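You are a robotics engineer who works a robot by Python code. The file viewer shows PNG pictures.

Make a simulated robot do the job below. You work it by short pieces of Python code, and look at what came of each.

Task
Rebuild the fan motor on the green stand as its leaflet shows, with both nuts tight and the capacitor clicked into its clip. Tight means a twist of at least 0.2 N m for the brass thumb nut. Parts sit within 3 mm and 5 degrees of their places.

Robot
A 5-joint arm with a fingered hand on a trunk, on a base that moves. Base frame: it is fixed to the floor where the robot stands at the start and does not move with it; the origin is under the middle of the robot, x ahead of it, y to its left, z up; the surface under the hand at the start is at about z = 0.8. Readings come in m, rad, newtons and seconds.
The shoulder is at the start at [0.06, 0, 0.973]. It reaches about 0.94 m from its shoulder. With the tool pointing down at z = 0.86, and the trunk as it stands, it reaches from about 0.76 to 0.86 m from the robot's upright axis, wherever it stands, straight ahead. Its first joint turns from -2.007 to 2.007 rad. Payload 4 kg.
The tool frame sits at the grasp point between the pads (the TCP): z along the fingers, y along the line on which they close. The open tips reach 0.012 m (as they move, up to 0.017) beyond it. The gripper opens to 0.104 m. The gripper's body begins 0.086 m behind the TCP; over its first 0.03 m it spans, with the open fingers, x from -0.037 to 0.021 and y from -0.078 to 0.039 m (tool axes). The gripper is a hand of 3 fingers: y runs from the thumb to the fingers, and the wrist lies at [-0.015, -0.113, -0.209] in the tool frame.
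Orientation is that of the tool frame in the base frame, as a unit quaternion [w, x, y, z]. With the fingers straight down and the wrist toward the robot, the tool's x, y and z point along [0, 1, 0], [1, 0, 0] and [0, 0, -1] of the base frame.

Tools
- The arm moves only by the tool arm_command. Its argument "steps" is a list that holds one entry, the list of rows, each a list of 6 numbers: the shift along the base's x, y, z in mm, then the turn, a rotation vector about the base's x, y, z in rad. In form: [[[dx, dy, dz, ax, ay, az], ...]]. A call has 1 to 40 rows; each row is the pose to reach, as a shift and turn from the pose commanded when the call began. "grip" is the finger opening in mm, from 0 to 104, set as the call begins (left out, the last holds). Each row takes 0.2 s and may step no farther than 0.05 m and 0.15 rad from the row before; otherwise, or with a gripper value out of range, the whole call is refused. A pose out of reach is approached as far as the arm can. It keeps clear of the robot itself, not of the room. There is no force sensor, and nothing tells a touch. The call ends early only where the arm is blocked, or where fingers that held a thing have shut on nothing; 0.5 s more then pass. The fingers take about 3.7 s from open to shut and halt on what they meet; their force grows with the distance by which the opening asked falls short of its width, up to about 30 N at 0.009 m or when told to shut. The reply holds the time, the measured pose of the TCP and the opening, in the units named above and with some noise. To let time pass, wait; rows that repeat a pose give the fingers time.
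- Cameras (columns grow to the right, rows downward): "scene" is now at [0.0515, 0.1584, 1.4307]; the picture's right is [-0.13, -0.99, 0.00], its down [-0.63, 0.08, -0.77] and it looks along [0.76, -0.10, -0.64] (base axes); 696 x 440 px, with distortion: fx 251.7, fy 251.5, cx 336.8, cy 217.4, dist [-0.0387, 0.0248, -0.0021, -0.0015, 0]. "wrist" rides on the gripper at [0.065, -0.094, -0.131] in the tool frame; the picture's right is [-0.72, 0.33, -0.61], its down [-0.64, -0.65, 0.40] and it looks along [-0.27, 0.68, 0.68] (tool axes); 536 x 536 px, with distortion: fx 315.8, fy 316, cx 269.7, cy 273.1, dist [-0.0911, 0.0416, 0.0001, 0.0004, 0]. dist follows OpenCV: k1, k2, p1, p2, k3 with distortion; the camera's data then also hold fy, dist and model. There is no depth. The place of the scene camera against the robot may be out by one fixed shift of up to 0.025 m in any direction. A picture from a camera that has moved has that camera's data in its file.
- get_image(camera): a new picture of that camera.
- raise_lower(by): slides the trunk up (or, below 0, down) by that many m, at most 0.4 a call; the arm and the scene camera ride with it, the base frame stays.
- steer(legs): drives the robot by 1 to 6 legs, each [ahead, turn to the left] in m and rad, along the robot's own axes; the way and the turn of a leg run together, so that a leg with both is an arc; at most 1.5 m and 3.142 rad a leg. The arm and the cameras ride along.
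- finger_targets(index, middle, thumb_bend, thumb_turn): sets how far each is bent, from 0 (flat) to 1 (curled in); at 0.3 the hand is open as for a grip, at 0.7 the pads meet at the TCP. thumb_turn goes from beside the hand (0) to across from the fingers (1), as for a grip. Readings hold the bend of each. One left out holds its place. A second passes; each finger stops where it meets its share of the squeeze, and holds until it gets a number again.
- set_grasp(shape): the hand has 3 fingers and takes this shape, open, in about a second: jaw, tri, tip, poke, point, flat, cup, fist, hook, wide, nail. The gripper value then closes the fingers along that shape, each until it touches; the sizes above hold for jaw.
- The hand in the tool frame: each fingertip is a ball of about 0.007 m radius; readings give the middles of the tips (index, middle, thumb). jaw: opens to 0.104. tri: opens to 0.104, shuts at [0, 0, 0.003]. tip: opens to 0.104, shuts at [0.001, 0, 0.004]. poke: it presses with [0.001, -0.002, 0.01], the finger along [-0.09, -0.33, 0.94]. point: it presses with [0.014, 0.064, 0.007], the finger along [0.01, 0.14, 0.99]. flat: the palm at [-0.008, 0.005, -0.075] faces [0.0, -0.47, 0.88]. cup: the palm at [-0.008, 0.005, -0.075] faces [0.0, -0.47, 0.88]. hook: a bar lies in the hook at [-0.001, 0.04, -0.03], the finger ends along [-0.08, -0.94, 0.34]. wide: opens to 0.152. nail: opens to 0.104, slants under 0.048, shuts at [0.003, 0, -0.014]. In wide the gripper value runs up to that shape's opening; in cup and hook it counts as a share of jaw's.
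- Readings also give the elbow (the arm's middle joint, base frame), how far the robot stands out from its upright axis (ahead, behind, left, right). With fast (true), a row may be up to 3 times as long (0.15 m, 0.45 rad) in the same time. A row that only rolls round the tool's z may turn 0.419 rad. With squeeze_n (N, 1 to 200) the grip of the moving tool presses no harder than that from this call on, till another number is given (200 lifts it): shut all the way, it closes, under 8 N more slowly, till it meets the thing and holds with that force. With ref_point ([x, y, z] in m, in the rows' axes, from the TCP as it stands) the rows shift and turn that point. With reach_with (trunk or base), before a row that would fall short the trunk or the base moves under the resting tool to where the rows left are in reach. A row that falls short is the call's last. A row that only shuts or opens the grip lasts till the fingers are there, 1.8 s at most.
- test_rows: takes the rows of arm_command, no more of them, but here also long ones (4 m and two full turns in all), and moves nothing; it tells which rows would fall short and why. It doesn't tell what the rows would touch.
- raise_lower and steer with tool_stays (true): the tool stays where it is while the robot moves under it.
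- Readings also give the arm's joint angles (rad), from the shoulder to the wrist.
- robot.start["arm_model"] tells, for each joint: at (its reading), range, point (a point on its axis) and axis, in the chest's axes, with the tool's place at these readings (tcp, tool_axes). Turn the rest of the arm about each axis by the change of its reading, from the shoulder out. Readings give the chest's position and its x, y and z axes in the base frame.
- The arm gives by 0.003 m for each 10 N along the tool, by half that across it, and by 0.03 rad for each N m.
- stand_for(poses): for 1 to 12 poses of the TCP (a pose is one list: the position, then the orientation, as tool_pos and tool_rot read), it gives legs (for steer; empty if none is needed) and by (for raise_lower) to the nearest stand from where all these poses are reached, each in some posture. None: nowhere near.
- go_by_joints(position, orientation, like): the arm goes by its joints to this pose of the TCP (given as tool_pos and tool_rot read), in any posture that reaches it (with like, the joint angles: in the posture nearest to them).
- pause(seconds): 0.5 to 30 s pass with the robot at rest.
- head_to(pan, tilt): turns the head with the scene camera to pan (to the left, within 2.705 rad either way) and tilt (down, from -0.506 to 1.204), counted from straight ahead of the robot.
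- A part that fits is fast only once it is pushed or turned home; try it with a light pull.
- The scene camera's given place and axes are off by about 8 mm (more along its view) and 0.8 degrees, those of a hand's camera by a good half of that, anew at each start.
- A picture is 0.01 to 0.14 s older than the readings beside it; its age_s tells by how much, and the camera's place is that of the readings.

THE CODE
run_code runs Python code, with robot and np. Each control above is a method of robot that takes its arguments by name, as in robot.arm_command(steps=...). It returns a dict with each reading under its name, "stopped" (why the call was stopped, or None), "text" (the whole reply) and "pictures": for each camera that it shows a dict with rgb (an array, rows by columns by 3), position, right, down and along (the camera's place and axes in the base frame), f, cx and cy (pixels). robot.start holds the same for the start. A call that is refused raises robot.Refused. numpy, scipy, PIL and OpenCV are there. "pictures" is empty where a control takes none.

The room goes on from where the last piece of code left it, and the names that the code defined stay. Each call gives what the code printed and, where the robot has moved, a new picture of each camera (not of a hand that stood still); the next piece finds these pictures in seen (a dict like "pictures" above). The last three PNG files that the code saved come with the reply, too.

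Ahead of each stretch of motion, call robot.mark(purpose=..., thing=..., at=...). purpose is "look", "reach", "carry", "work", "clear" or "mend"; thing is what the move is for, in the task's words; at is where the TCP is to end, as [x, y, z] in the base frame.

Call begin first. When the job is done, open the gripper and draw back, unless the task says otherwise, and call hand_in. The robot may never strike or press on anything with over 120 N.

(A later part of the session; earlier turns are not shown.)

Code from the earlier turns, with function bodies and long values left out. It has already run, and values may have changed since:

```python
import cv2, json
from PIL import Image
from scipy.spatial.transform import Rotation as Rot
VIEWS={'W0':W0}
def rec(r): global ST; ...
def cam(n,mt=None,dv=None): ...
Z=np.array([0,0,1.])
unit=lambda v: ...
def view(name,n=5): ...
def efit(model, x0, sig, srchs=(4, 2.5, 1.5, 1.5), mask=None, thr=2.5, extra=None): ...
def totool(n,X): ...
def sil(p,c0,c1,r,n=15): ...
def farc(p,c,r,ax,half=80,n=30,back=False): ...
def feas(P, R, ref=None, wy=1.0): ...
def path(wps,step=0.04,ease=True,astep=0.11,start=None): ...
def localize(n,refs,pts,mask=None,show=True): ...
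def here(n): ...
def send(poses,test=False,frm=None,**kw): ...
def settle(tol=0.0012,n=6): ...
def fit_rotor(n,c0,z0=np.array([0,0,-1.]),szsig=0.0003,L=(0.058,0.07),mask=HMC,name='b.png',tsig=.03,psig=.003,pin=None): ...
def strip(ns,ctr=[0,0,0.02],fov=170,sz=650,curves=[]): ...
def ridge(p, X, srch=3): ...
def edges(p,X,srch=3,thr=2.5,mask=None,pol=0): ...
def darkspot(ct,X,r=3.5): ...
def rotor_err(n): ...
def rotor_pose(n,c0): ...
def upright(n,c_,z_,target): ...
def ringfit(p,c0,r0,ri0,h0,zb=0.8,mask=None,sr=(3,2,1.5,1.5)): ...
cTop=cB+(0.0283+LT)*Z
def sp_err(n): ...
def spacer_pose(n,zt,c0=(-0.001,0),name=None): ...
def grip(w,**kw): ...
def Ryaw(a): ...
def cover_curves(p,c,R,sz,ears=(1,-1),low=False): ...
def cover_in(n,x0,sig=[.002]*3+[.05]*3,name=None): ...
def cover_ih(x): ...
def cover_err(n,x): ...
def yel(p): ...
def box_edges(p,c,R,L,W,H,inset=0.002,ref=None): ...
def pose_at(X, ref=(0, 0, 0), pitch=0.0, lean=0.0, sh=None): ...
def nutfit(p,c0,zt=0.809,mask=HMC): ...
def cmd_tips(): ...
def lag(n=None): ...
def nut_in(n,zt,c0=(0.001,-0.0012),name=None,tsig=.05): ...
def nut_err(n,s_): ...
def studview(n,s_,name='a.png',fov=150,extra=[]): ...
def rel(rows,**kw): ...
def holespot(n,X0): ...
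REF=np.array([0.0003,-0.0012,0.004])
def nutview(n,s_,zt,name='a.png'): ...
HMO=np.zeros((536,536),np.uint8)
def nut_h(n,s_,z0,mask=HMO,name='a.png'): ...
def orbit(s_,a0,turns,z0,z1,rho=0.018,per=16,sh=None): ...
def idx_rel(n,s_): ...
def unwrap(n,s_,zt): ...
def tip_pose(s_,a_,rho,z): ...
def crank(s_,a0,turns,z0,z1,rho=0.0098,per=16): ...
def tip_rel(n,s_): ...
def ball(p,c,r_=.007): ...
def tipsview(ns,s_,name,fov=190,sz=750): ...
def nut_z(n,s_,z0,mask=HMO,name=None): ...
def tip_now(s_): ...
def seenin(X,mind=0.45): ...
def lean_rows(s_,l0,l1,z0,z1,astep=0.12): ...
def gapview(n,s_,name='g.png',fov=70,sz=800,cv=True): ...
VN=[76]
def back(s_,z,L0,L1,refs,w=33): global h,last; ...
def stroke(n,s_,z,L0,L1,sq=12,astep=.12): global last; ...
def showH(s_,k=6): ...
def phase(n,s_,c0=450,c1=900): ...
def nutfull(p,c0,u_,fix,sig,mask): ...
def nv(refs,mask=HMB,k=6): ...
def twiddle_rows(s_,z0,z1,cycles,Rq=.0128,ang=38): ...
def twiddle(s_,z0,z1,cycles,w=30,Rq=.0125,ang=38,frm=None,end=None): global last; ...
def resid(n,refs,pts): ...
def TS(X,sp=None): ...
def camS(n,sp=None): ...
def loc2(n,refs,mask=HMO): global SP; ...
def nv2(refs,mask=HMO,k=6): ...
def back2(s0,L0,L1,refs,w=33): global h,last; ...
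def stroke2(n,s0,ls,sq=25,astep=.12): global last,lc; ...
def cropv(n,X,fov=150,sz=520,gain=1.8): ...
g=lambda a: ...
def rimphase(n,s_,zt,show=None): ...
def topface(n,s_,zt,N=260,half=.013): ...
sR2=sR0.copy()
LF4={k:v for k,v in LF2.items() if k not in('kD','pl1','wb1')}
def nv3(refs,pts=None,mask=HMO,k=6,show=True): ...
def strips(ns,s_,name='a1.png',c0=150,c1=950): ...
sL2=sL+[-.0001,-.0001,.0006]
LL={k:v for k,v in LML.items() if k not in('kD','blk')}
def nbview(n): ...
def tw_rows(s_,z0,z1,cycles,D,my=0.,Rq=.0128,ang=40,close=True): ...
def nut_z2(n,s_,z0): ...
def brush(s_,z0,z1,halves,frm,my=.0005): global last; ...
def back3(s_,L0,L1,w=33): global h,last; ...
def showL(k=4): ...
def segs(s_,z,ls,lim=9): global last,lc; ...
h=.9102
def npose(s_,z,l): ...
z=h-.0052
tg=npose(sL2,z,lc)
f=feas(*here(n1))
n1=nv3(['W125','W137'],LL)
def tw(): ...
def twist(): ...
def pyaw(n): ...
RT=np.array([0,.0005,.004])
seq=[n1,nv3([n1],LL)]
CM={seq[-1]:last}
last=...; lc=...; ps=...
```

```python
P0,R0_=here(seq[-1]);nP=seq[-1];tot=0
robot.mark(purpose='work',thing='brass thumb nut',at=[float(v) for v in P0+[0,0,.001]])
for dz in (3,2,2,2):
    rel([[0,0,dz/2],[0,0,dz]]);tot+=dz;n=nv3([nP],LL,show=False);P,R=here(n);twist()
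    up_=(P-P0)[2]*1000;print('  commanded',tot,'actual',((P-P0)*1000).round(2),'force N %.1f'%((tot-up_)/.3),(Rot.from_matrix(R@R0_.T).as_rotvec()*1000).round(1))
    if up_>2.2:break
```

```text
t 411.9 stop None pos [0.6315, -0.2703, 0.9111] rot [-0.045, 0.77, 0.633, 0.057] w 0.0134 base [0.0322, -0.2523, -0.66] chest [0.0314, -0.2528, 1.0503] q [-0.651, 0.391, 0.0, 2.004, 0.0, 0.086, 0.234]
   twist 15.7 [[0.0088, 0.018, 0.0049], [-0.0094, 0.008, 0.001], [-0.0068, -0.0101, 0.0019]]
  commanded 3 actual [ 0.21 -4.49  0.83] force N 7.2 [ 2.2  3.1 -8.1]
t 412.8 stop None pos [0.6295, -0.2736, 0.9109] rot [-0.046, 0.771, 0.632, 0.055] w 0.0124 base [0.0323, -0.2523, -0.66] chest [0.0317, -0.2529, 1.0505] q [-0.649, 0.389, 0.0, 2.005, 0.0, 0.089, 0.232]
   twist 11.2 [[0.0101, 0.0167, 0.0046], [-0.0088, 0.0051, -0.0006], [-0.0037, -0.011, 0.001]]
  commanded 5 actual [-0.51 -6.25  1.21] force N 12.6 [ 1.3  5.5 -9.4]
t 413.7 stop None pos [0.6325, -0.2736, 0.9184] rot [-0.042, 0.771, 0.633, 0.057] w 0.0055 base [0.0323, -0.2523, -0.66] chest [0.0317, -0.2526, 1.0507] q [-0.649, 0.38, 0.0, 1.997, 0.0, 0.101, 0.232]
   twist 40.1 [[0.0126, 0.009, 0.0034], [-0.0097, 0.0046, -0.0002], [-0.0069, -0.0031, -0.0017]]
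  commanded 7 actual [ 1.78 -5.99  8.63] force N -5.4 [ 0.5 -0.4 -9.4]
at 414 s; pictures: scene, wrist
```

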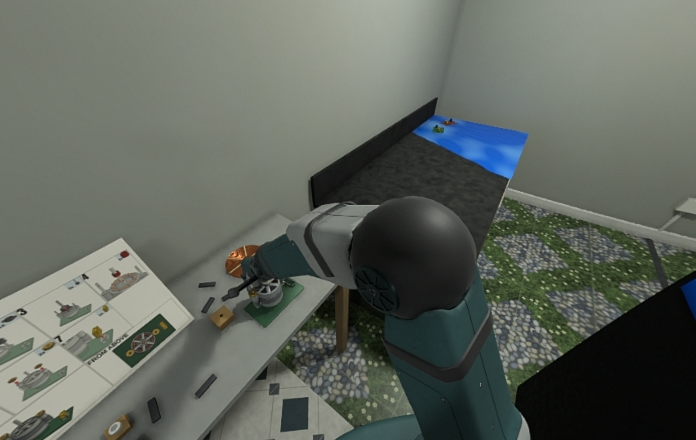

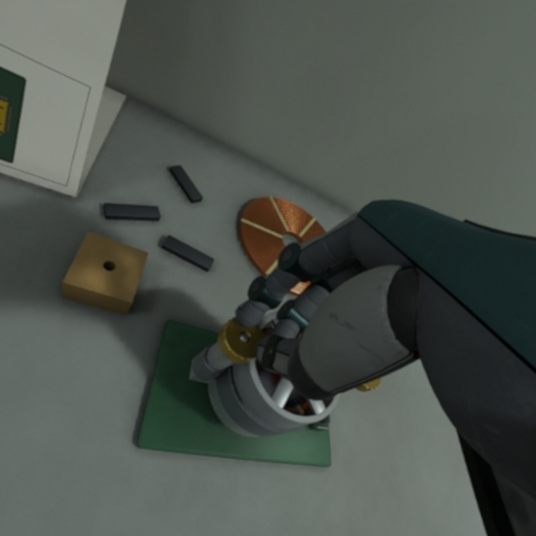

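```python
PS=0.0
def npose(s_,z,l): return pose_at(np.r_[s_[:2],z],ref=REF,pitch=PS,lean=l)
def tw():
    t=np.array(ST['fingertips']);d=t[0]-t[2];return np.degrees(np.arctan2(d[0],d[1]))
def twist():
    t=np.array(ST['fingertips']);print('   twist %.1f gap %.1f'%(tw(),np.linalg.norm(t[0]-t[2])*1000),ST['fingertips'][0],ST['fingertips'][2])
def pyaw(n):
    P,R=here(n);t=np.array(VIEWS[n]['st']['fingertips']);d=R@(t[0]-t[2]);e=R@np.array([.0005,.0347,.0016]);return np.degrees(np.arctan2(d[1],d[0])).round(1),np.degrees(np.arctan2(e[1],e[0])).round(1)
last=(last[0]+[0,0,.007],last[1])
ps=[npose(sL2,.917,-.12),npose(sL2,.923,-.05),npose(sL2,.928,.02),npose(sL2,.931,.09),npose(sL2,.932,.16),npose(sL2,.932,.2)]
robot.mark(purpose='mend',thing='brass thumb nut',at=[float(v) for v in ps[-1][0]])
r=send([last]+ps,frm=last,grip=40);last=ps[-1]
rec(robot.set_grasp(shape='tip'))
n1=nv3(['W137','W125'],LL);strips(['W137',n1],sL2,'a2.png',200,1200)
```

```text
t 416.9 stop None pos [0.6336, -0.2642, 0.9362] rot [0.08, 0.591, 0.801, -0.063] w 0.0391 base [0.0322, -0.2523, -0.66] chest [0.0306, -0.2518, 1.0503] q [-0.698, 0.356, 0.0, 1.953, 0.0, 0.168, -0.33]
  err [-1.5632  0.1269 -0.7823] [-0.0042  0.0065  0.002 ] bend [0.54, 0.54, 0.55, 1.0]
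t 417.8 stop None pos [0.6335, -0.2643, 0.9362] rot [0.079, 0.591, 0.801, -0.063] w 0.096 base [0.0322, -0.2523, -0.66] chest [0.0306, -0.2519, 1.0503] q [-0.698, 0.356, 0.0, 1.953, 0.0, 0.168, -0.33]
W150 dv [ 1.59 -0.18 -0.35  0.16  0.35  1.01] 14 pts, med 0.1 bad []
at 421 s; pictures: scene, wrist, a2.png
```

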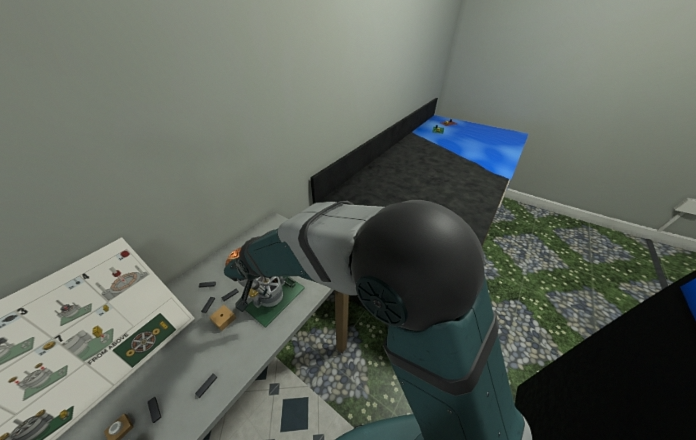

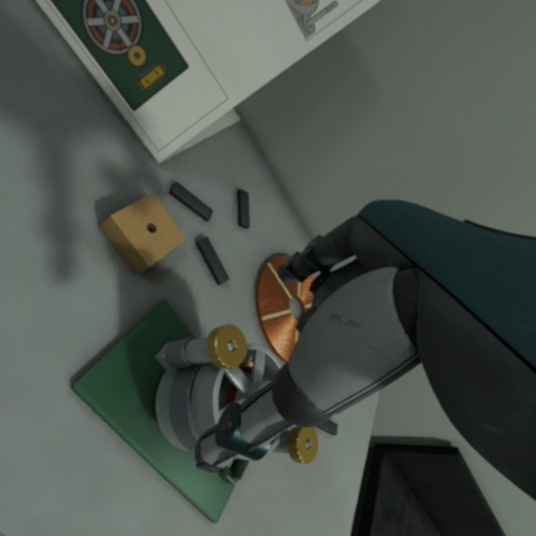

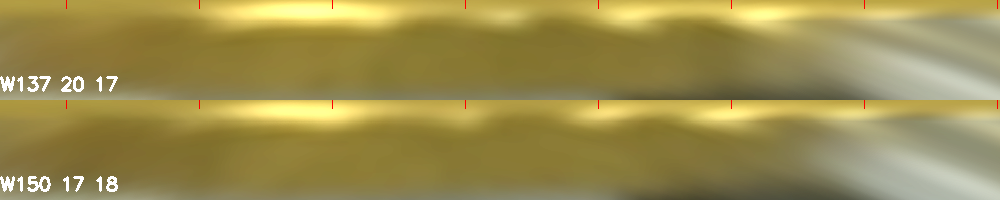

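```python
z=.9045;lc=.2;tg=npose(sL2,z,lc)
robot.mark(purpose='reach',thing='brass thumb nut',at=[float(v) for v in tg[0]])
f=feas(*here(n1));ps=path([npose(sL2,.922,lc),tg],.0045,True,start=f)
send(ps,frm=f,grip=32);last=tg
n1=nv3(['W125','W138'],LL);print(totool(n1,np.r_[sL2[:2],z]))
send([last]*6,frm=feas(*here(n1)),grip=0,squeeze_n=200);twist();seq=[n1,nv3([n1],LL)];print(totool(seq[-1],np.r_[sL2[:2],z]));tipsview(seq,sL2,'a1.png',fov=140)
```

```text
t 423.3 stop None pos [0.6342, -0.2644, 0.9102] rot [0.08, 0.592, 0.8, -0.06] w 0.031 base [0.0322, -0.2523, -0.66] chest [0.0306, -0.2519, 1.0503] q [-0.696, 0.401, 0.0, 1.976, 0.0, 0.093, -0.326]
  err [-1.1976 -0.4745  0.9936] [-0.0007  0.0005 -0.001 ] bend [0.56, 0.93, 0.58, 1.0]
W151 dv [ 1.18  0.3  -0.04  0.18 -0.36  1.48] 14 pts, med 0.11 bad ['e1']
[ 0.0007 -0.0011  0.0049]
t 425.0 stop None pos [0.6333, -0.2656, 0.9084] rot [0.08, 0.592, 0.8, -0.06] w 0.0172 base [0.0322, -0.2523, -0.66] chest [0.0305, -0.2519, 1.0503] q [-0.696, 0.403, 0.0, 1.977, 0.0, 0.087, -0.326]
  err [-1.4987 -1.1372 -0.3488] [-0.0006 -0.0017 -0.0011] bend [0.63, 0.98, 0.62, 1.0]
   twist 0.0 gap 33.1 [-0.0001, 0.0154, 0.0038] [-0.0001, -0.0177, 0.0033]
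W152 dv [ 1.38  0.76 -0.11  0.01  1.52  0.75] 14 pts, med 0.08 bad []
[ 0.0005 -0.001   0.0035]
at 425 s; pictures: scene, wrist, a1.png
```

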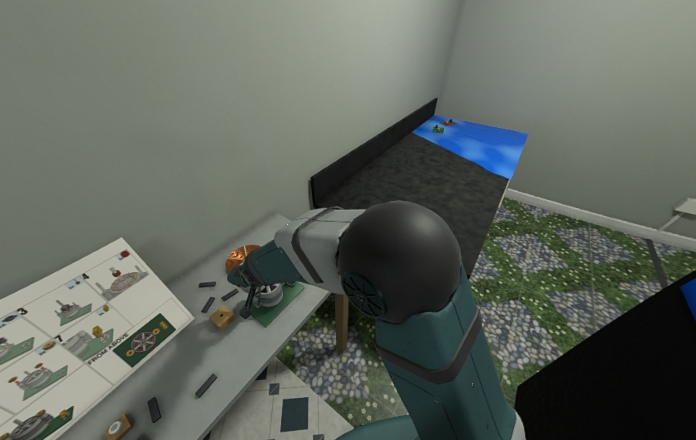

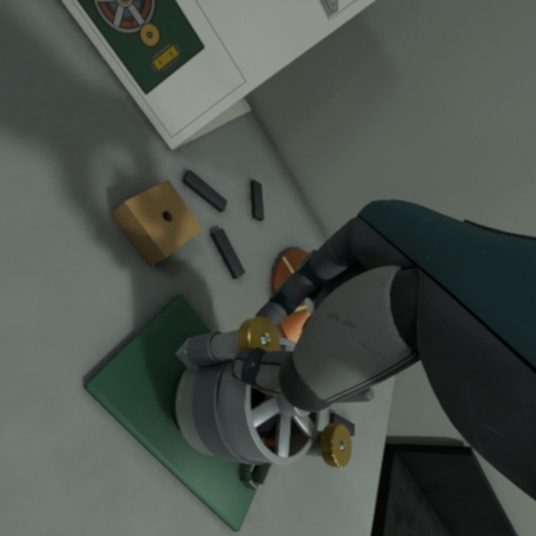

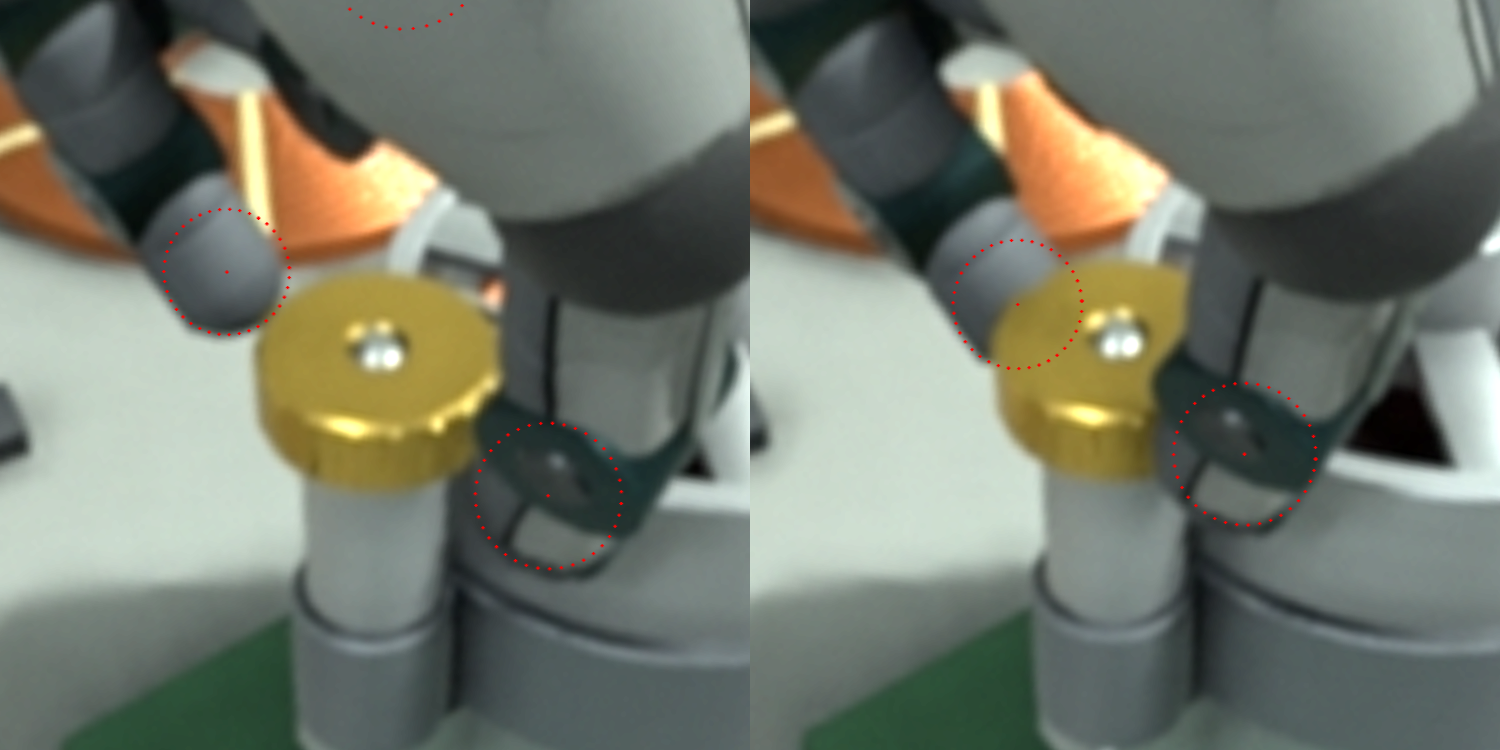

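```python
P0,R0_=here(seq[-1]);nP=seq[-1];tot=0
robot.mark(purpose='work',thing='brass thumb nut',at=[float(v) for v in P0+[0,0,.001]])
for dz in (4,2,1.5):
    rel([[0,0,dz/2],[0,0,dz]]);tot+=dz;n=nv3([nP],LL,show=False);P,R=here(n);twist()
    up_=(P-P0)[2]*1000;print('  commanded',tot,'actual',((P-P0)*1000).round(2),'force N %.1f'%((tot-up_)/.3),(Rot.from_matrix(R@R0_.T).as_rotvec()*1000).round(1))
    if up_>2.0 or np.linalg.norm((P-P0)[:2])>.0022:break
tipsview([nP,n],sL2,'a1.png',fov=140)
```

```text
t 425.6 stop None pos [0.6348, -0.2657, 0.9103] rot [0.08, 0.592, 0.8, -0.06] w 0.0171 base [0.0323, -0.2523, -0.66] chest [0.0321, -0.2518, 1.05] q [-0.696, 0.4, 0.0, 1.979, 0.0, 0.093, -0.326]
   twist -0.7 gap 33.8 [-0.0005, 0.0161, 0.0041] [-0.0001, -0.0177, 0.0033]
  commanded 4 actual [-0.07  0.08  1.16] force N 9.5 [0.5 2.4 0.1]
t 426.4 stop None pos [0.6334, -0.2644, 0.9107] rot [0.08, 0.592, 0.8, -0.061] w 0.0172 base [0.0323, -0.2523, -0.66] chest [0.0324, -0.2518, 1.0501] q [-0.698, 0.396, 0.0, 1.979, 0.0, 0.094, -0.326]
   twist -0.2 gap 32.5 [-0.0002, 0.0148, 0.0041] [-0.0001, -0.0177, 0.0033]
  commanded 6 actual [-0.04  0.26  1.63] force N 14.6 [0.  1.7 0.2]
t 427.1 stop None pos [0.6326, -0.2655, 0.9121] rot [0.08, 0.592, 0.8, -0.06] w 0.0167 base [0.0322, -0.2523, -0.66] chest [0.0318, -0.251, 1.0511] q [-0.696, 0.394, 0.0, 1.979, 0.0, 0.094, -0.326]
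   twist -2.0 gap 31.4 [-0.0002, 0.0148, 0.0041] [0.0009, -0.0166, 0.0034]
  commanded 7.5 actual [-0.13  0.01  2.56] force N 16.5 [0.2 0.5 0.1]
at 427 s; pictures: scene, wrist, a1.png
```

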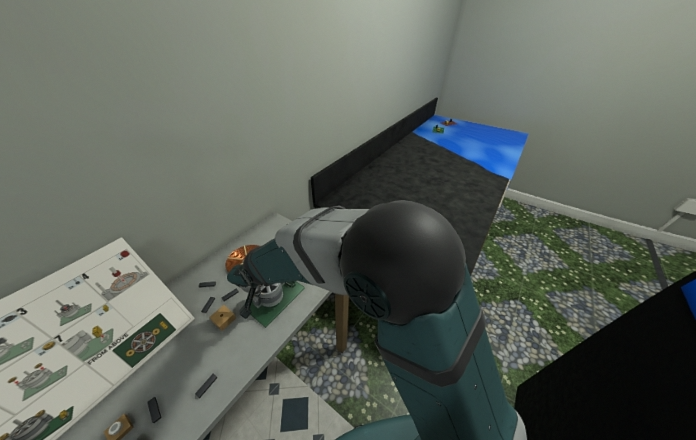

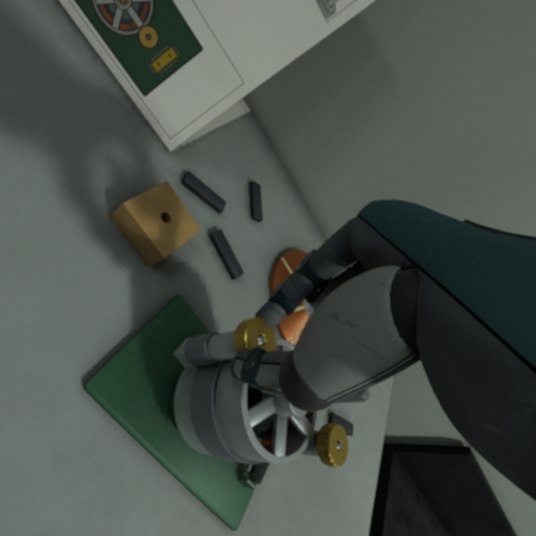

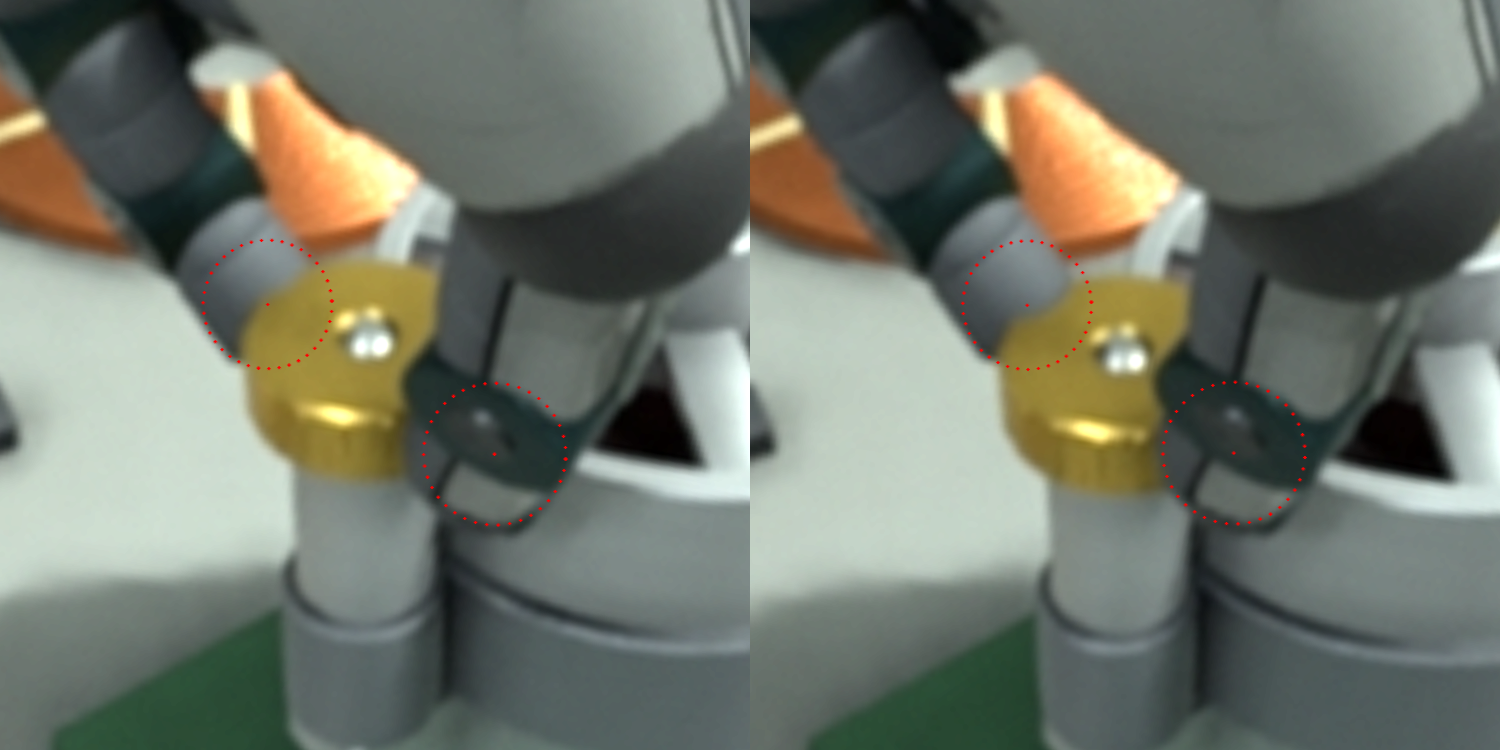

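```python
cmd=(last[0]+[0,0,.0075],last[1])
ps=[(last[0]+[0,0,.003],last[1]),last,last]+lean_rows(sL2,.2,-.1,z,z,.125)
robot.mark(purpose='work',thing='brass thumb nut',at=[float(v) for v in ps[-1][0]])
send(ps,frm=cmd);last=ps[-1];twist();view('W160',2)
grip(36);VN[0]=160
localize('W160',['W119','W128','W115'],LL,mask=HMO)
n1=nv3(['W119','W128','W115'],LL)
strips(['W151','W152','W160',n1],sL2,'a2.png',100,1100);tipsview(['W160',n1],sL2,'a1.png',fov=140)
for n in('W160',n1):
    P,R=here(n);print(n,((P-last[0])*1000).round(1),(Rot.from_matrix(R@last[1].T).as_rotvec()*1000).round(1))
```

```text
t 429.4 stop None pos [0.6341, -0.2648, 0.9097] rot [-0.033, 0.751, 0.658, 0.041] w 0.0166 base [0.0322, -0.2523, -0.658] chest [0.0306, -0.2513, 1.0502] q [-0.665, 0.401, 0.0, 1.984, 0.0, 0.099, 0.173]
  err [-1.1628  1.6207  0.6752] [ 0.0045 -0.0051 -0.0029] bend [0.63, 1.0, 0.62, 1.0]
   twist 10.8 gap 31.4 [0.0014, 0.0145, 0.0039] [-0.0045, -0.0163, 0.0028]
t 430.7 stop None pos [0.6331, -0.2653, 0.9084] rot [-0.034, 0.752, 0.657, 0.039] w 0.0372 base [0.0323, -0.2523, -0.66] chest [0.0307, -0.2516, 1.0502] q [-0.663, 0.403, 0.0, 1.986, 0.0, 0.099, 0.169]
   [[0.0003, 0.0258, 0.0044], [-0.0084, -0.0044, -0.0485], [-0.0015, -0.0261, 0.003]] [0.55, 0.94, 0.56, 1.0]
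W160 dv [ 0.36  0.42 -0.79 -0.35  1.84  1.32] 17 pts, med 0.08 bad []
W161 dv [ 0.88 -0.01 -0.32 -0.14 -0.65 -0.06] 17 pts, med 0.11 bad []
W160 [-0.8  2.  -0.1] [ 4.1 -3.3 -1.6]
W161 [-1.3  0.6 -1.2] [ 2.5 -1.7 -3.2]
at 431 s; pictures: scene, wrist, a2.png, a1.png
```

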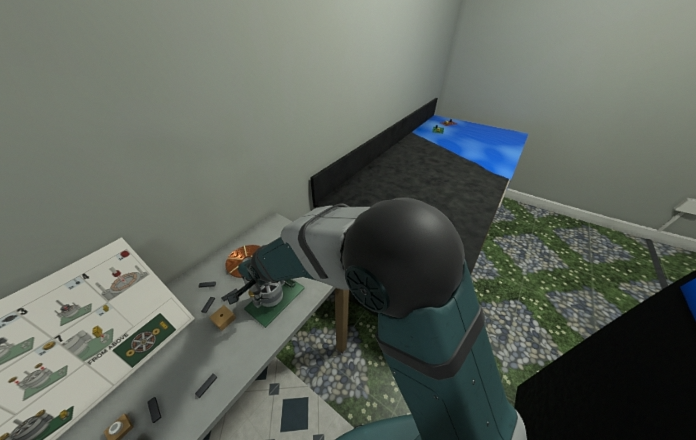

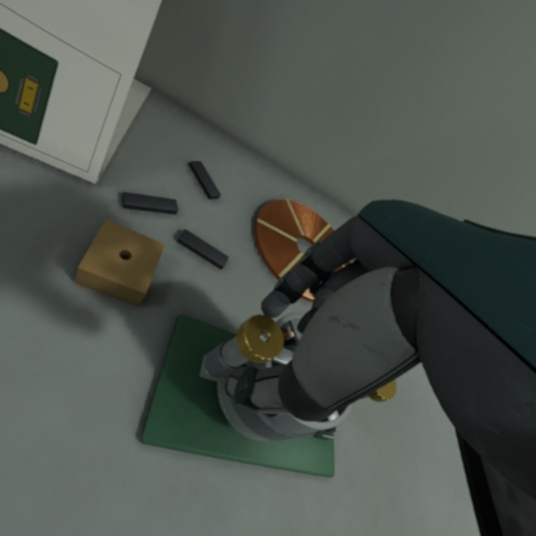

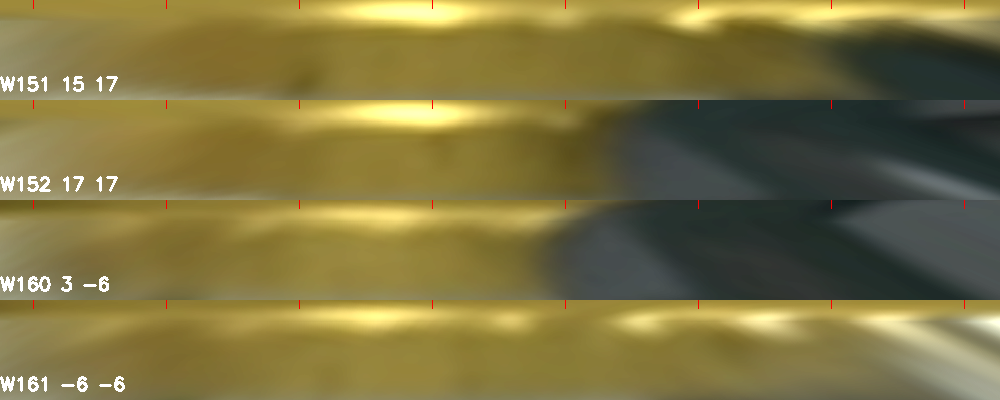

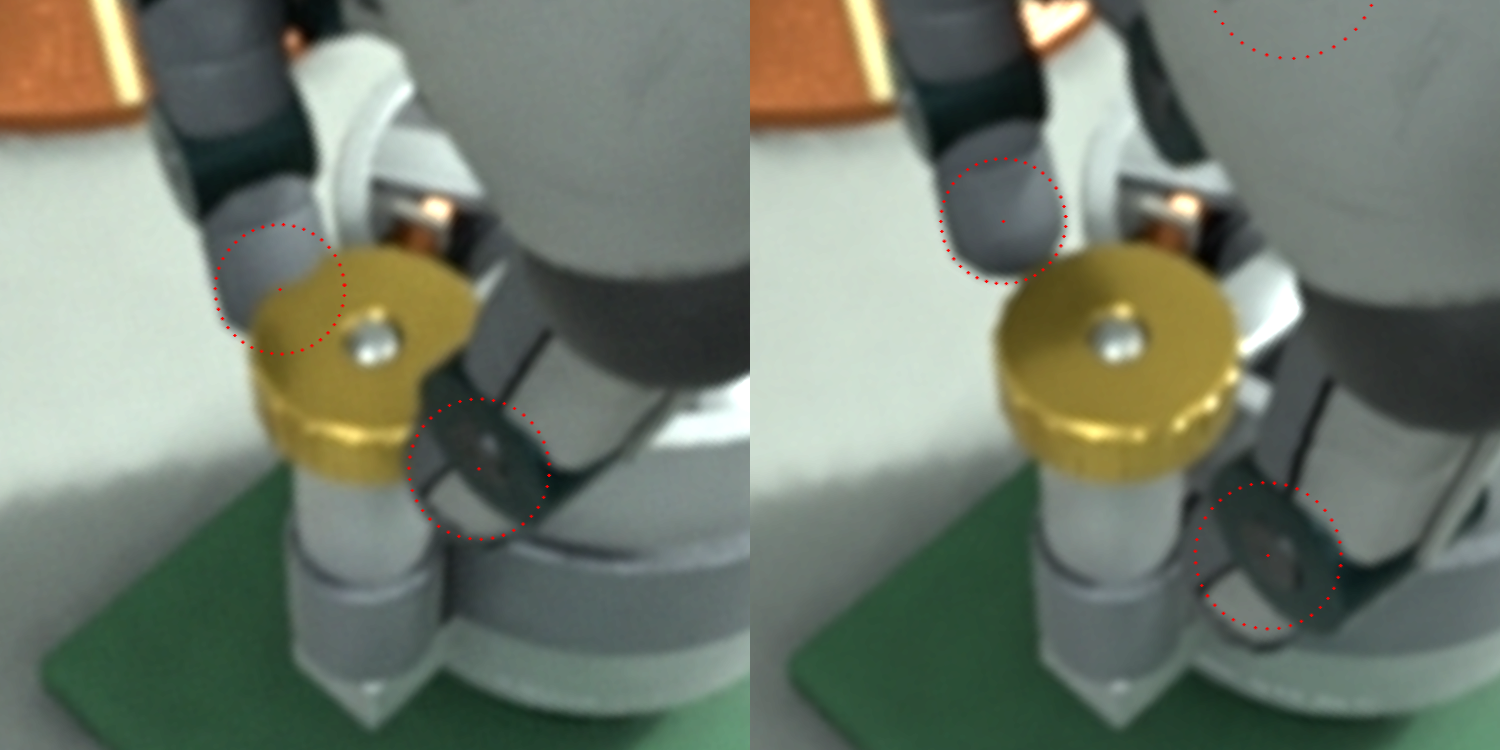

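```python
def tighten(s_,z,l0,l1,refs,pts,ret_from=None):
    global last,lc
    if ret_from is not None:
        ps=lean_rows(s_,ret_from,l0,z,z,.14);robot.mark(purpose='reach',thing='brass thumb nut',at=[float(v) for v in ps[-1][0]])
        send(ps,frm=last,grip=31);last=ps[-1]
    na=nv3(refs,pts);print(totool(na,np.r_[s_[:2],z]))
    ps=[npose(s_,z,l0)]*7+lean_rows(s_,l0,l1,z-.0005,z-.0015,.125)
    robot.mark(purpose='work',thing='brass thumb nut',at=[float(v) for v in ps[-1][0]])
    send(ps,frm=feas(*here(na)),grip=0,squeeze_n=200);last=ps[-1];lc=l1;twist()
    grip(36);nb_=nv3(refs,pts);return [na,nb_]
RL=['W119','W128','W115','W151','W161']
sq_=tighten(sL2,.9045,.22,-.12,RL,LL,ret_from=-.1)
strips(['W151','W161']+sq_,sL2,'a2.png',100,1100)
```

```text
t 432.2 stop None pos [0.6338, -0.2646, 0.9097] rot [0.09, 0.582, 0.806, -0.063] w 0.0333 base [0.0322, -0.2523, -0.66] chest [0.0307, -0.2516, 1.0502] q [-0.7, 0.401, 0.0, 1.983, 0.0, 0.077, -0.354]
  err [-1.2608 -0.0299  0.2844] [ 0.0011 -0.0033 -0.0017] bend [0.58, 0.93, 0.57, 1.0]
W162 dv [ 1.18  0.73 -0.41  1.25  1.25  0.18] 14 pts, med 0.11 bad []
[-0.0004 -0.0014  0.004 ]
t 435.2 stop None pos [0.6343, -0.2625, 0.9085] rot [-0.039, 0.758, 0.65, 0.045] w 0.0185 base [0.0323, -0.2523, -0.658] chest [0.0315, -0.2503, 1.0503] q [-0.667, 0.407, 0.0, 1.984, 0.0, 0.098, 0.201]
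  err [-0.7177  4.2687  0.2775] [0.0003 0.0022 0.0033] bend [0.65, 1.0, 0.62, 1.0]
   twist -2.8 gap 31.0 [0.0008, 0.0155, 0.0033] [0.0023, -0.0154, 0.0015]
t 436.3 stop None pos [0.6338, -0.267, 0.9085] rot [-0.04, 0.76, 0.647, 0.045] w 0.0393 base [0.0323, -0.2523, -0.66] chest [0.0308, -0.2505, 1.0505] q [-0.66, 0.405, 0.0, 1.984, 0.0, 0.098, 0.199]
   [[0.0003, 0.025, 0.0045], [-0.0089, -0.0041, -0.0482], [-0.0002, -0.0272, 0.0022]] [0.56, 0.94, 0.54, 1.0]
W163 dv [ 0.44 -0.5  -1.02 -0.17  1.06  0.43] 17 pts, med 0.09 bad []
at 436 s; pictures: scene, wrist, a2.png
```

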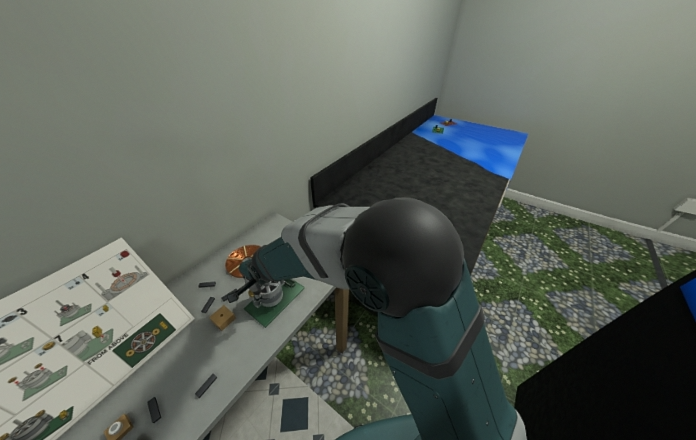

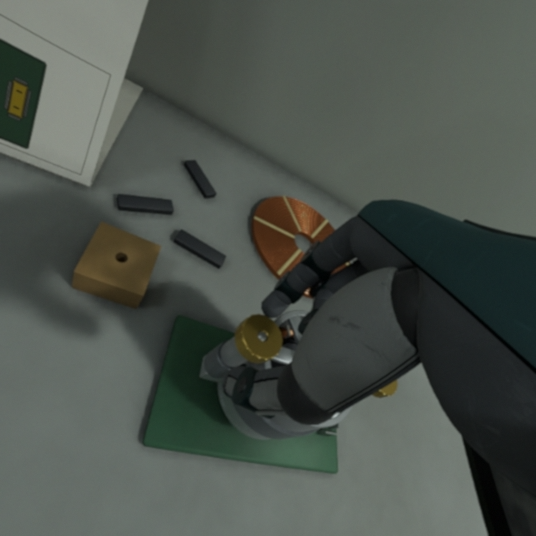

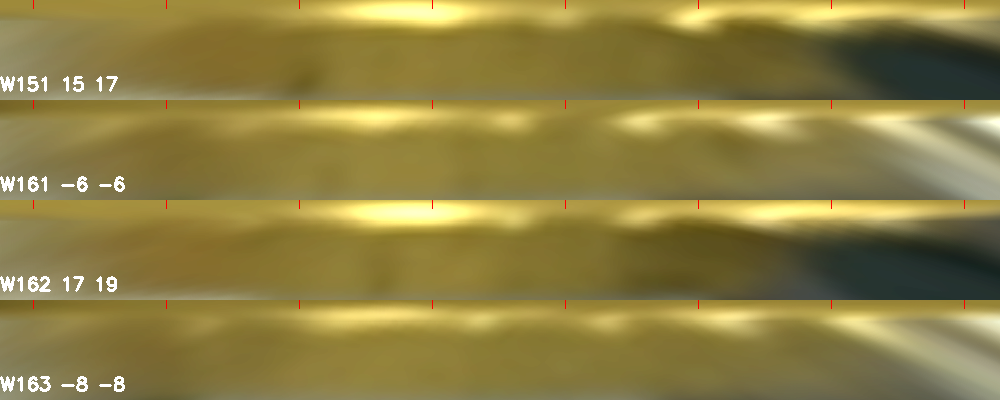

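```python
for n in ('W146','W161','W163'):print(n,nut_z2(n,sL2,.9102)[0])
z=.9038;mid=(sL2+sR2)/2
wps=[npose(sL2,.935,-.06),npose(sL2*.8+sR2*.2,.961,0),npose(mid,.966,.05),npose(sL2*.2+sR2*.8,.961,.1),npose(sR2,.935,.17),npose(sR2,.918,.22),npose(sR2,z,.22)]
robot.mark(purpose='reach',thing='brass thumb nut',at=[float(v) for v in wps[-1][0]])
f=feas(*here('W163'));ps=path(wps,.016,True,start=f);print(len(ps))
send(ps,frm=f,grip=33);last=ps[-1]
RR=['W85','W86','W87','W93'];LFR={k:v for k,v in LF4.items() if k not in('wb3','wbh','cl1')}
n1=nv3(RR,LFR);print(totool(n1,np.r_[sR2[:2],z]));h=.9093;strips(['W102','W111',n1],sR2,'a2.png',100,1100)
```

```text
efit n 40 med 0.21 x [0.9102 0.0001] sd*1e3 [0.12 0.08]
W146 0.9101774047189082
efit n 37 med 0.17 x [0.91   0.0001] sd*1e3 [0.12 0.08]
W161 0.9100019836263431
efit n 37 med 0.11 x [0.9102 0.0001] sd*1e3 [0.12 0.07]
W163 0.9101820981467453
14
t 439.6 stop None pos [0.6465, -0.3568, 0.9078] rot [0.084, 0.647, 0.755, -0.07] w 0.0344 base [0.0322, -0.2523, -0.66] chest [0.0307, -0.2505, 1.0505] q [-0.538, 0.442, 0.0, 1.92, 0.0, 0.099, -0.354]
  err [-2.0495  1.2862 -0.373 ] [ 0.0009 -0.0034  0.0001] bend [0.57, 0.93, 0.56, 1.0]
W164 dv [0.88 1.02 0.71 0.01 1.24 1.06] 12 pts, med 0.1 bad []
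[-0.002  -0.0004  0.0049]
at 440 s; pictures: scene, wrist, a2.png
```

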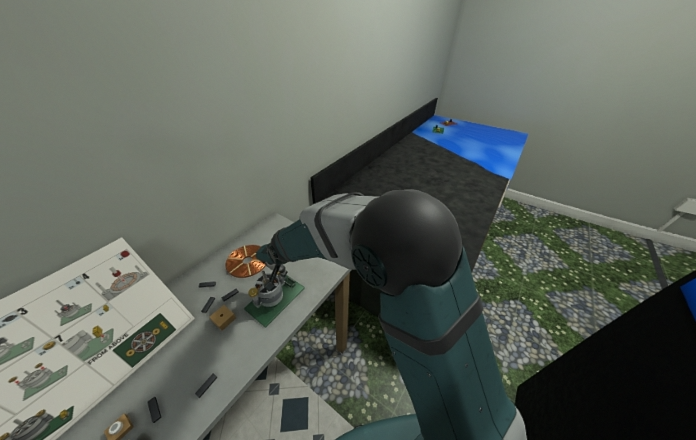

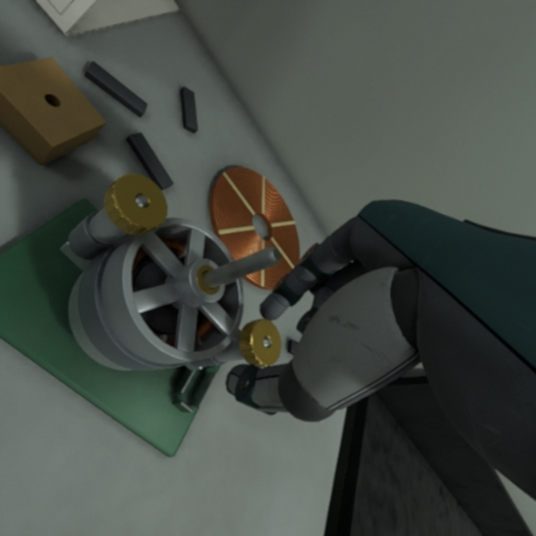

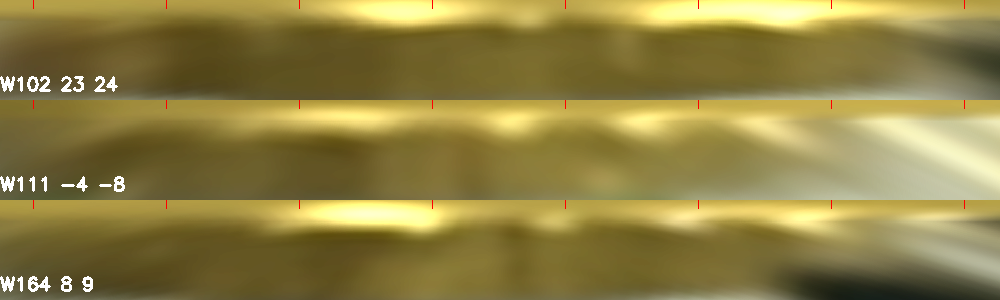

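```python
def nut_c(n,s_,z0,mask=HMO):
    p=cam(n);py=yel(p);d=unit(np.r_[(s_-p['position'])[:2],0]);lat=np.cross(Z,d)
    def m(x):
        c=np.r_[s_[:2],x[1]]+lat*x[0]
        return [(py,farc(p,c,.012+x[2],Z,95,40,True)),(py,farc(p,c-.0086*Z,.012+x[2],Z,80,36))]+[(py,k) for k in sil(p,c-.001*Z,c-.0075*Z,.0123+x[2],6)]
    x=efit(m,[0,z0,0],[.003,.005,.0005],srchs=(5,3,2,2),mask=mask,thr=8);return np.r_[s_[:2],x[1]]+lat*x[0]
def strips2(ns,s_,z0,name='a2.png',c0=100,c1=1200,mask=HMO):
    rows=[]
    for n in ns:
        c=nut_c(n,s_,z0,mask);U=unwrap(n,c,c[2])[15:115,c0:c1].copy();cv2.putText(U,n,(0,90),0,.6,(255,255,255),2)
        for c in range(0,1200,133):cv2.line(U,(c-c0,0),(c-c0,8),(255,0,0),1)
        rows.append(U)
    Image.fromarray(np.vstack(rows)).save(name)
strips2(['W102','W111','W120','W125','W135','W137','W138','W150','W151','W162','W164'],sR2,.9093,mask=None)
```

```text
efit n 81 med 0.19 x [ 0.0005  0.9095 -0.0002] sd*1e3 [0.07 0.06 0.05]
efit n 78 med 0.17 x [0.0001 0.9087 0.    ] sd*1e3 [0.06 0.12 0.05]
efit n 88 med 0.23 x [-0.0001  0.9093 -0.0003] sd*1e3 [0.07 0.08 0.06]
efit n 88 med 0.42 x [ 0.0003  0.9094 -0.0002] sd*1e3 [0.09 0.08 0.07]
efit n 88 med 0.48 x [0.0006 0.9088 0.0001] sd*1e3 [0.08 0.09 0.07]
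efit n 81 med 0.26 x [-0.0004  0.9098 -0.0009] sd*1e3 [0.1  0.09 0.08]
efit n 88 med 0.31 x [ 0.0006  0.9095 -0.0001] sd*1e3 [0.08 0.08 0.07]
efit n 86 med 0.3 x [-0.      0.9098 -0.0006] sd*1e3 [0.09 0.09 0.08]
efit n 88 med 0.43 x [0.0006 0.9096 0.    ] sd*1e3 [0.08 0.09 0.07]
efit n 88 med 0.41 x [0.0006 0.9097 0.0001] sd*1e3 [0.08 0.09 0.07]
efit n 83 med 0.16 x [ 0.0003  0.9093 -0.    ] sd*1e3 [0.07 0.07 0.05]
at 440 s; pictures: a2.png
```

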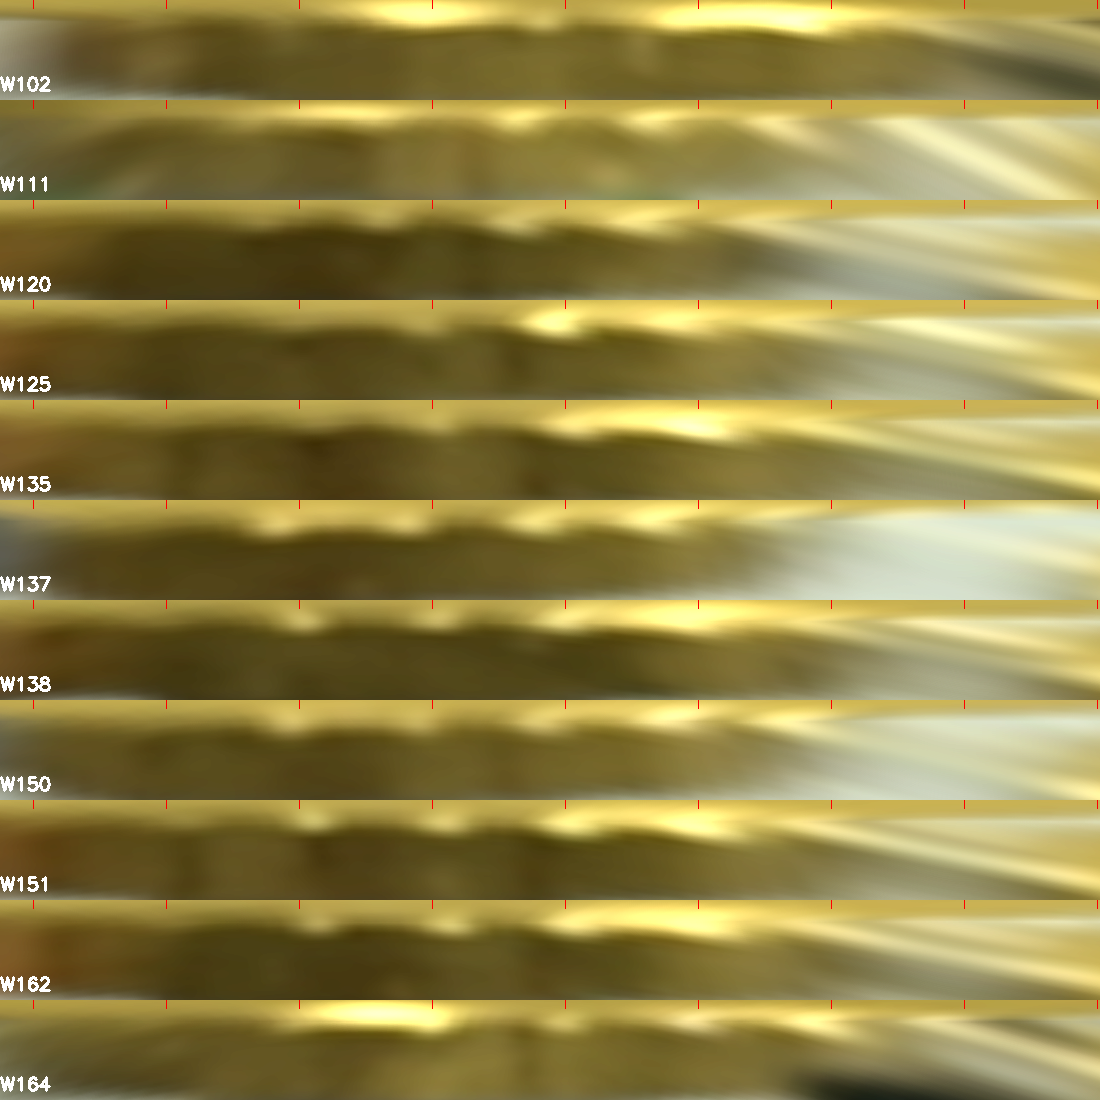

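```python
RR=['W164','W86','W87','W93']
sq_=tighten(sR2,.9038,.22,-.12,RR,LFR)
strips(['W164',sq_[1]],sR2,'a2.png',100,1100)
h=.9102;strips(['W163','W164',sq_[1]],sL2,'a1.png',200,1200);h=.9093
```

```text
W165 dv [0.83 1.   0.64 0.   0.79 1.13] 12 pts, med 0.04 bad []
[-0.002  -0.0004  0.0048]
t 442.6 stop None pos [0.6487, -0.3597, 0.9069] rot [-0.036, 0.81, 0.584, 0.048] w 0.0154 base [0.0322, -0.2523, -0.66] chest [0.0305, -0.2508, 1.0505] q [-0.497, 0.452, 0.0, 1.909, 0.0, 0.127, 0.199]
  err [ 0.5185 -0.4139  0.4302] [ 0.0011  0.0016 -0.0012] bend [0.66, 1.0, 0.62, 1.0]
   twist 15.8 gap 32.7 [0.0007, 0.0122, 0.0033] [-0.0082, -0.0193, 0.0024]
t 443.9 stop None pos [0.6495, -0.361, 0.9063] rot [-0.037, 0.81, 0.583, 0.047] w 0.0393 base [0.0322, -0.2523, -0.66] chest [0.0308, -0.2505, 1.0505] q [-0.496, 0.452, 0.0, 1.913, 0.0, 0.126, 0.199]
   [[0.0003, 0.0254, 0.0041], [-0.0103, -0.0039, -0.0483], [-0.0015, -0.0263, 0.0038]] [0.56, 0.93, 0.55, 1.0]
W166 dv [ 0.56  0.77  0.52  0.52  0.1  -0.7 ] 10 pts, med 0.09 bad []
at 444 s; pictures: scene, wrist, a2.png, a1.png
```

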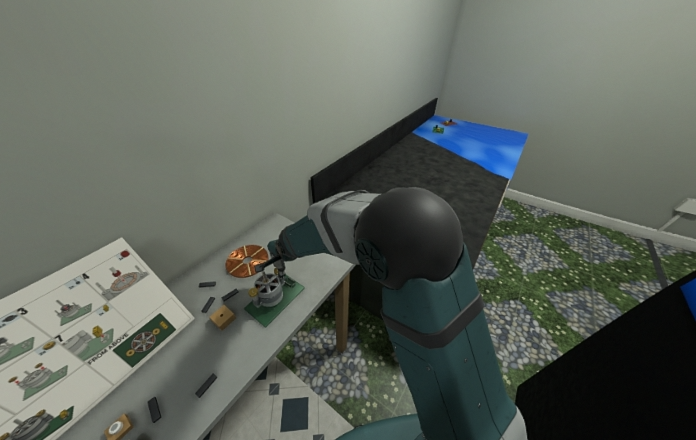

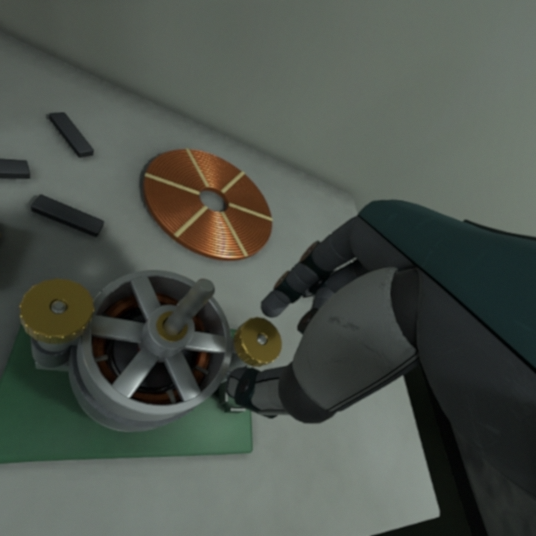

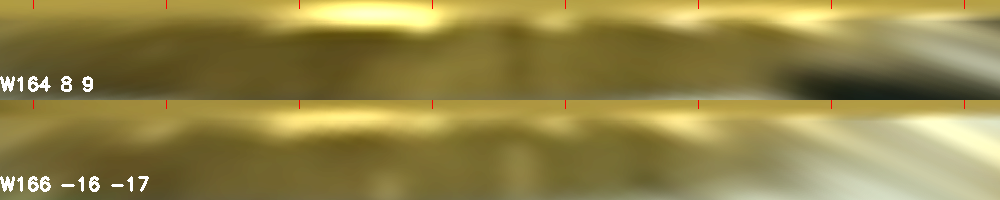

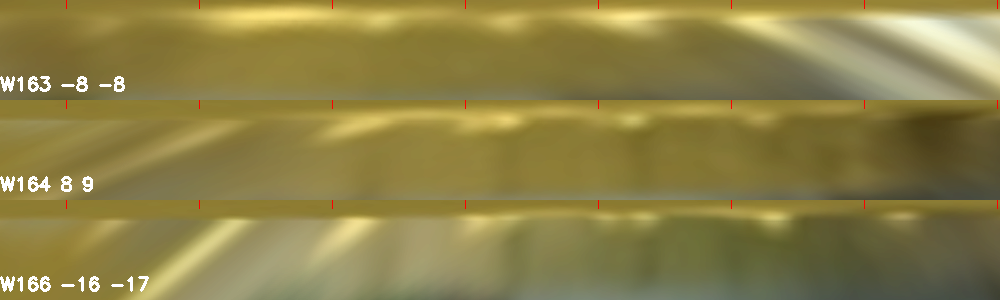

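```python
RT=np.array([0,.0005,.004])
def npose(s_,z,l): return pose_at(np.r_[s_[:2],z],ref=RT,pitch=0.01,lean=l)
def tw():
    t=np.array(ST['fingertips']);d=(t[0]+t[1])/2-t[2];return np.degrees(np.arctan2(d[0],d[1]))
def twist():print('   twist %.1f'%tw(),ST['fingertips'])
ps=[npose(sR2,.909,-.11),npose(sR2,.917,-.05),npose(sR2,.925,.02),npose(sR2,.930,.09),npose(sR2,.931,.15)]
robot.mark(purpose='reach',thing='brass thumb nut',at=[float(v) for v in npose(sR2,.9045,.15)[0]])
send(ps,frm=feas(*here(sq_[1])));last=ps[-1]
rec(robot.set_grasp(shape='tri'))
z=.9045;ps=path([npose(sR2,z,.15)],.0045,True,start=last)
send(ps,frm=last,grip=32);last=ps[-1]
n1=nv3(['W164','W86'],LFR);print(totool(n1,np.r_[sR2[:2],z]),totool(n1,cTop));twist();tipsview([n1],sR2,'a1.png')
```

```text
t 445.4 stop None pos [0.6469, -0.3604, 0.936] rot [0.061, 0.682, 0.727, -0.049] w 0.0381 base [0.0322, -0.2523, -0.66] chest [0.0308, -0.2505, 1.0505] q [-0.525, 0.393, 0.0, 1.901, 0.0, 0.175, -0.251]
  err [-0.7895 -2.0015  0.0653] [-0.0055 -0.0019  0.0044] bend [0.56, 0.93, 0.56, 1.0]
t 446.3 stop None pos [0.6471, -0.3584, 0.9359] rot [0.06, 0.683, 0.726, -0.048] w 0.1003 base [0.0322, -0.2523, -0.66] chest [0.0308, -0.2505, 1.0505] q [-0.527, 0.394, 0.0, 1.897, 0.0, 0.176, -0.246]
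t 448.4 stop None pos [0.6454, -0.3586, 0.9103] rot [0.06, 0.683, 0.726, -0.048] w 0.0317 base [0.0322, -0.2523, -0.66] chest [0.0308, -0.2505, 1.0505] q [-0.525, 0.438, 0.0, 1.918, 0.0, 0.112, -0.246]
  err [-1.5322 -0.9408  1.1068] [-0.0026 -0.0029  0.0008] bend [0.57, 0.58, 0.58, 1.0]
W167 dv [ 0.79  1.    0.19 -0.47  0.49  0.55] 11 pts, med 0.09 bad []
[0.0001 0.0012 0.0053] [ 0.0393 -0.0024 -0.0469]
   twist -0.9 [[0.0078, 0.0228, 0.0037], [-0.0083, 0.0224, 0.0044], [0.0005, -0.0241, 0.0033]]
at 448 s; pictures: scene, wrist, a1.png
```

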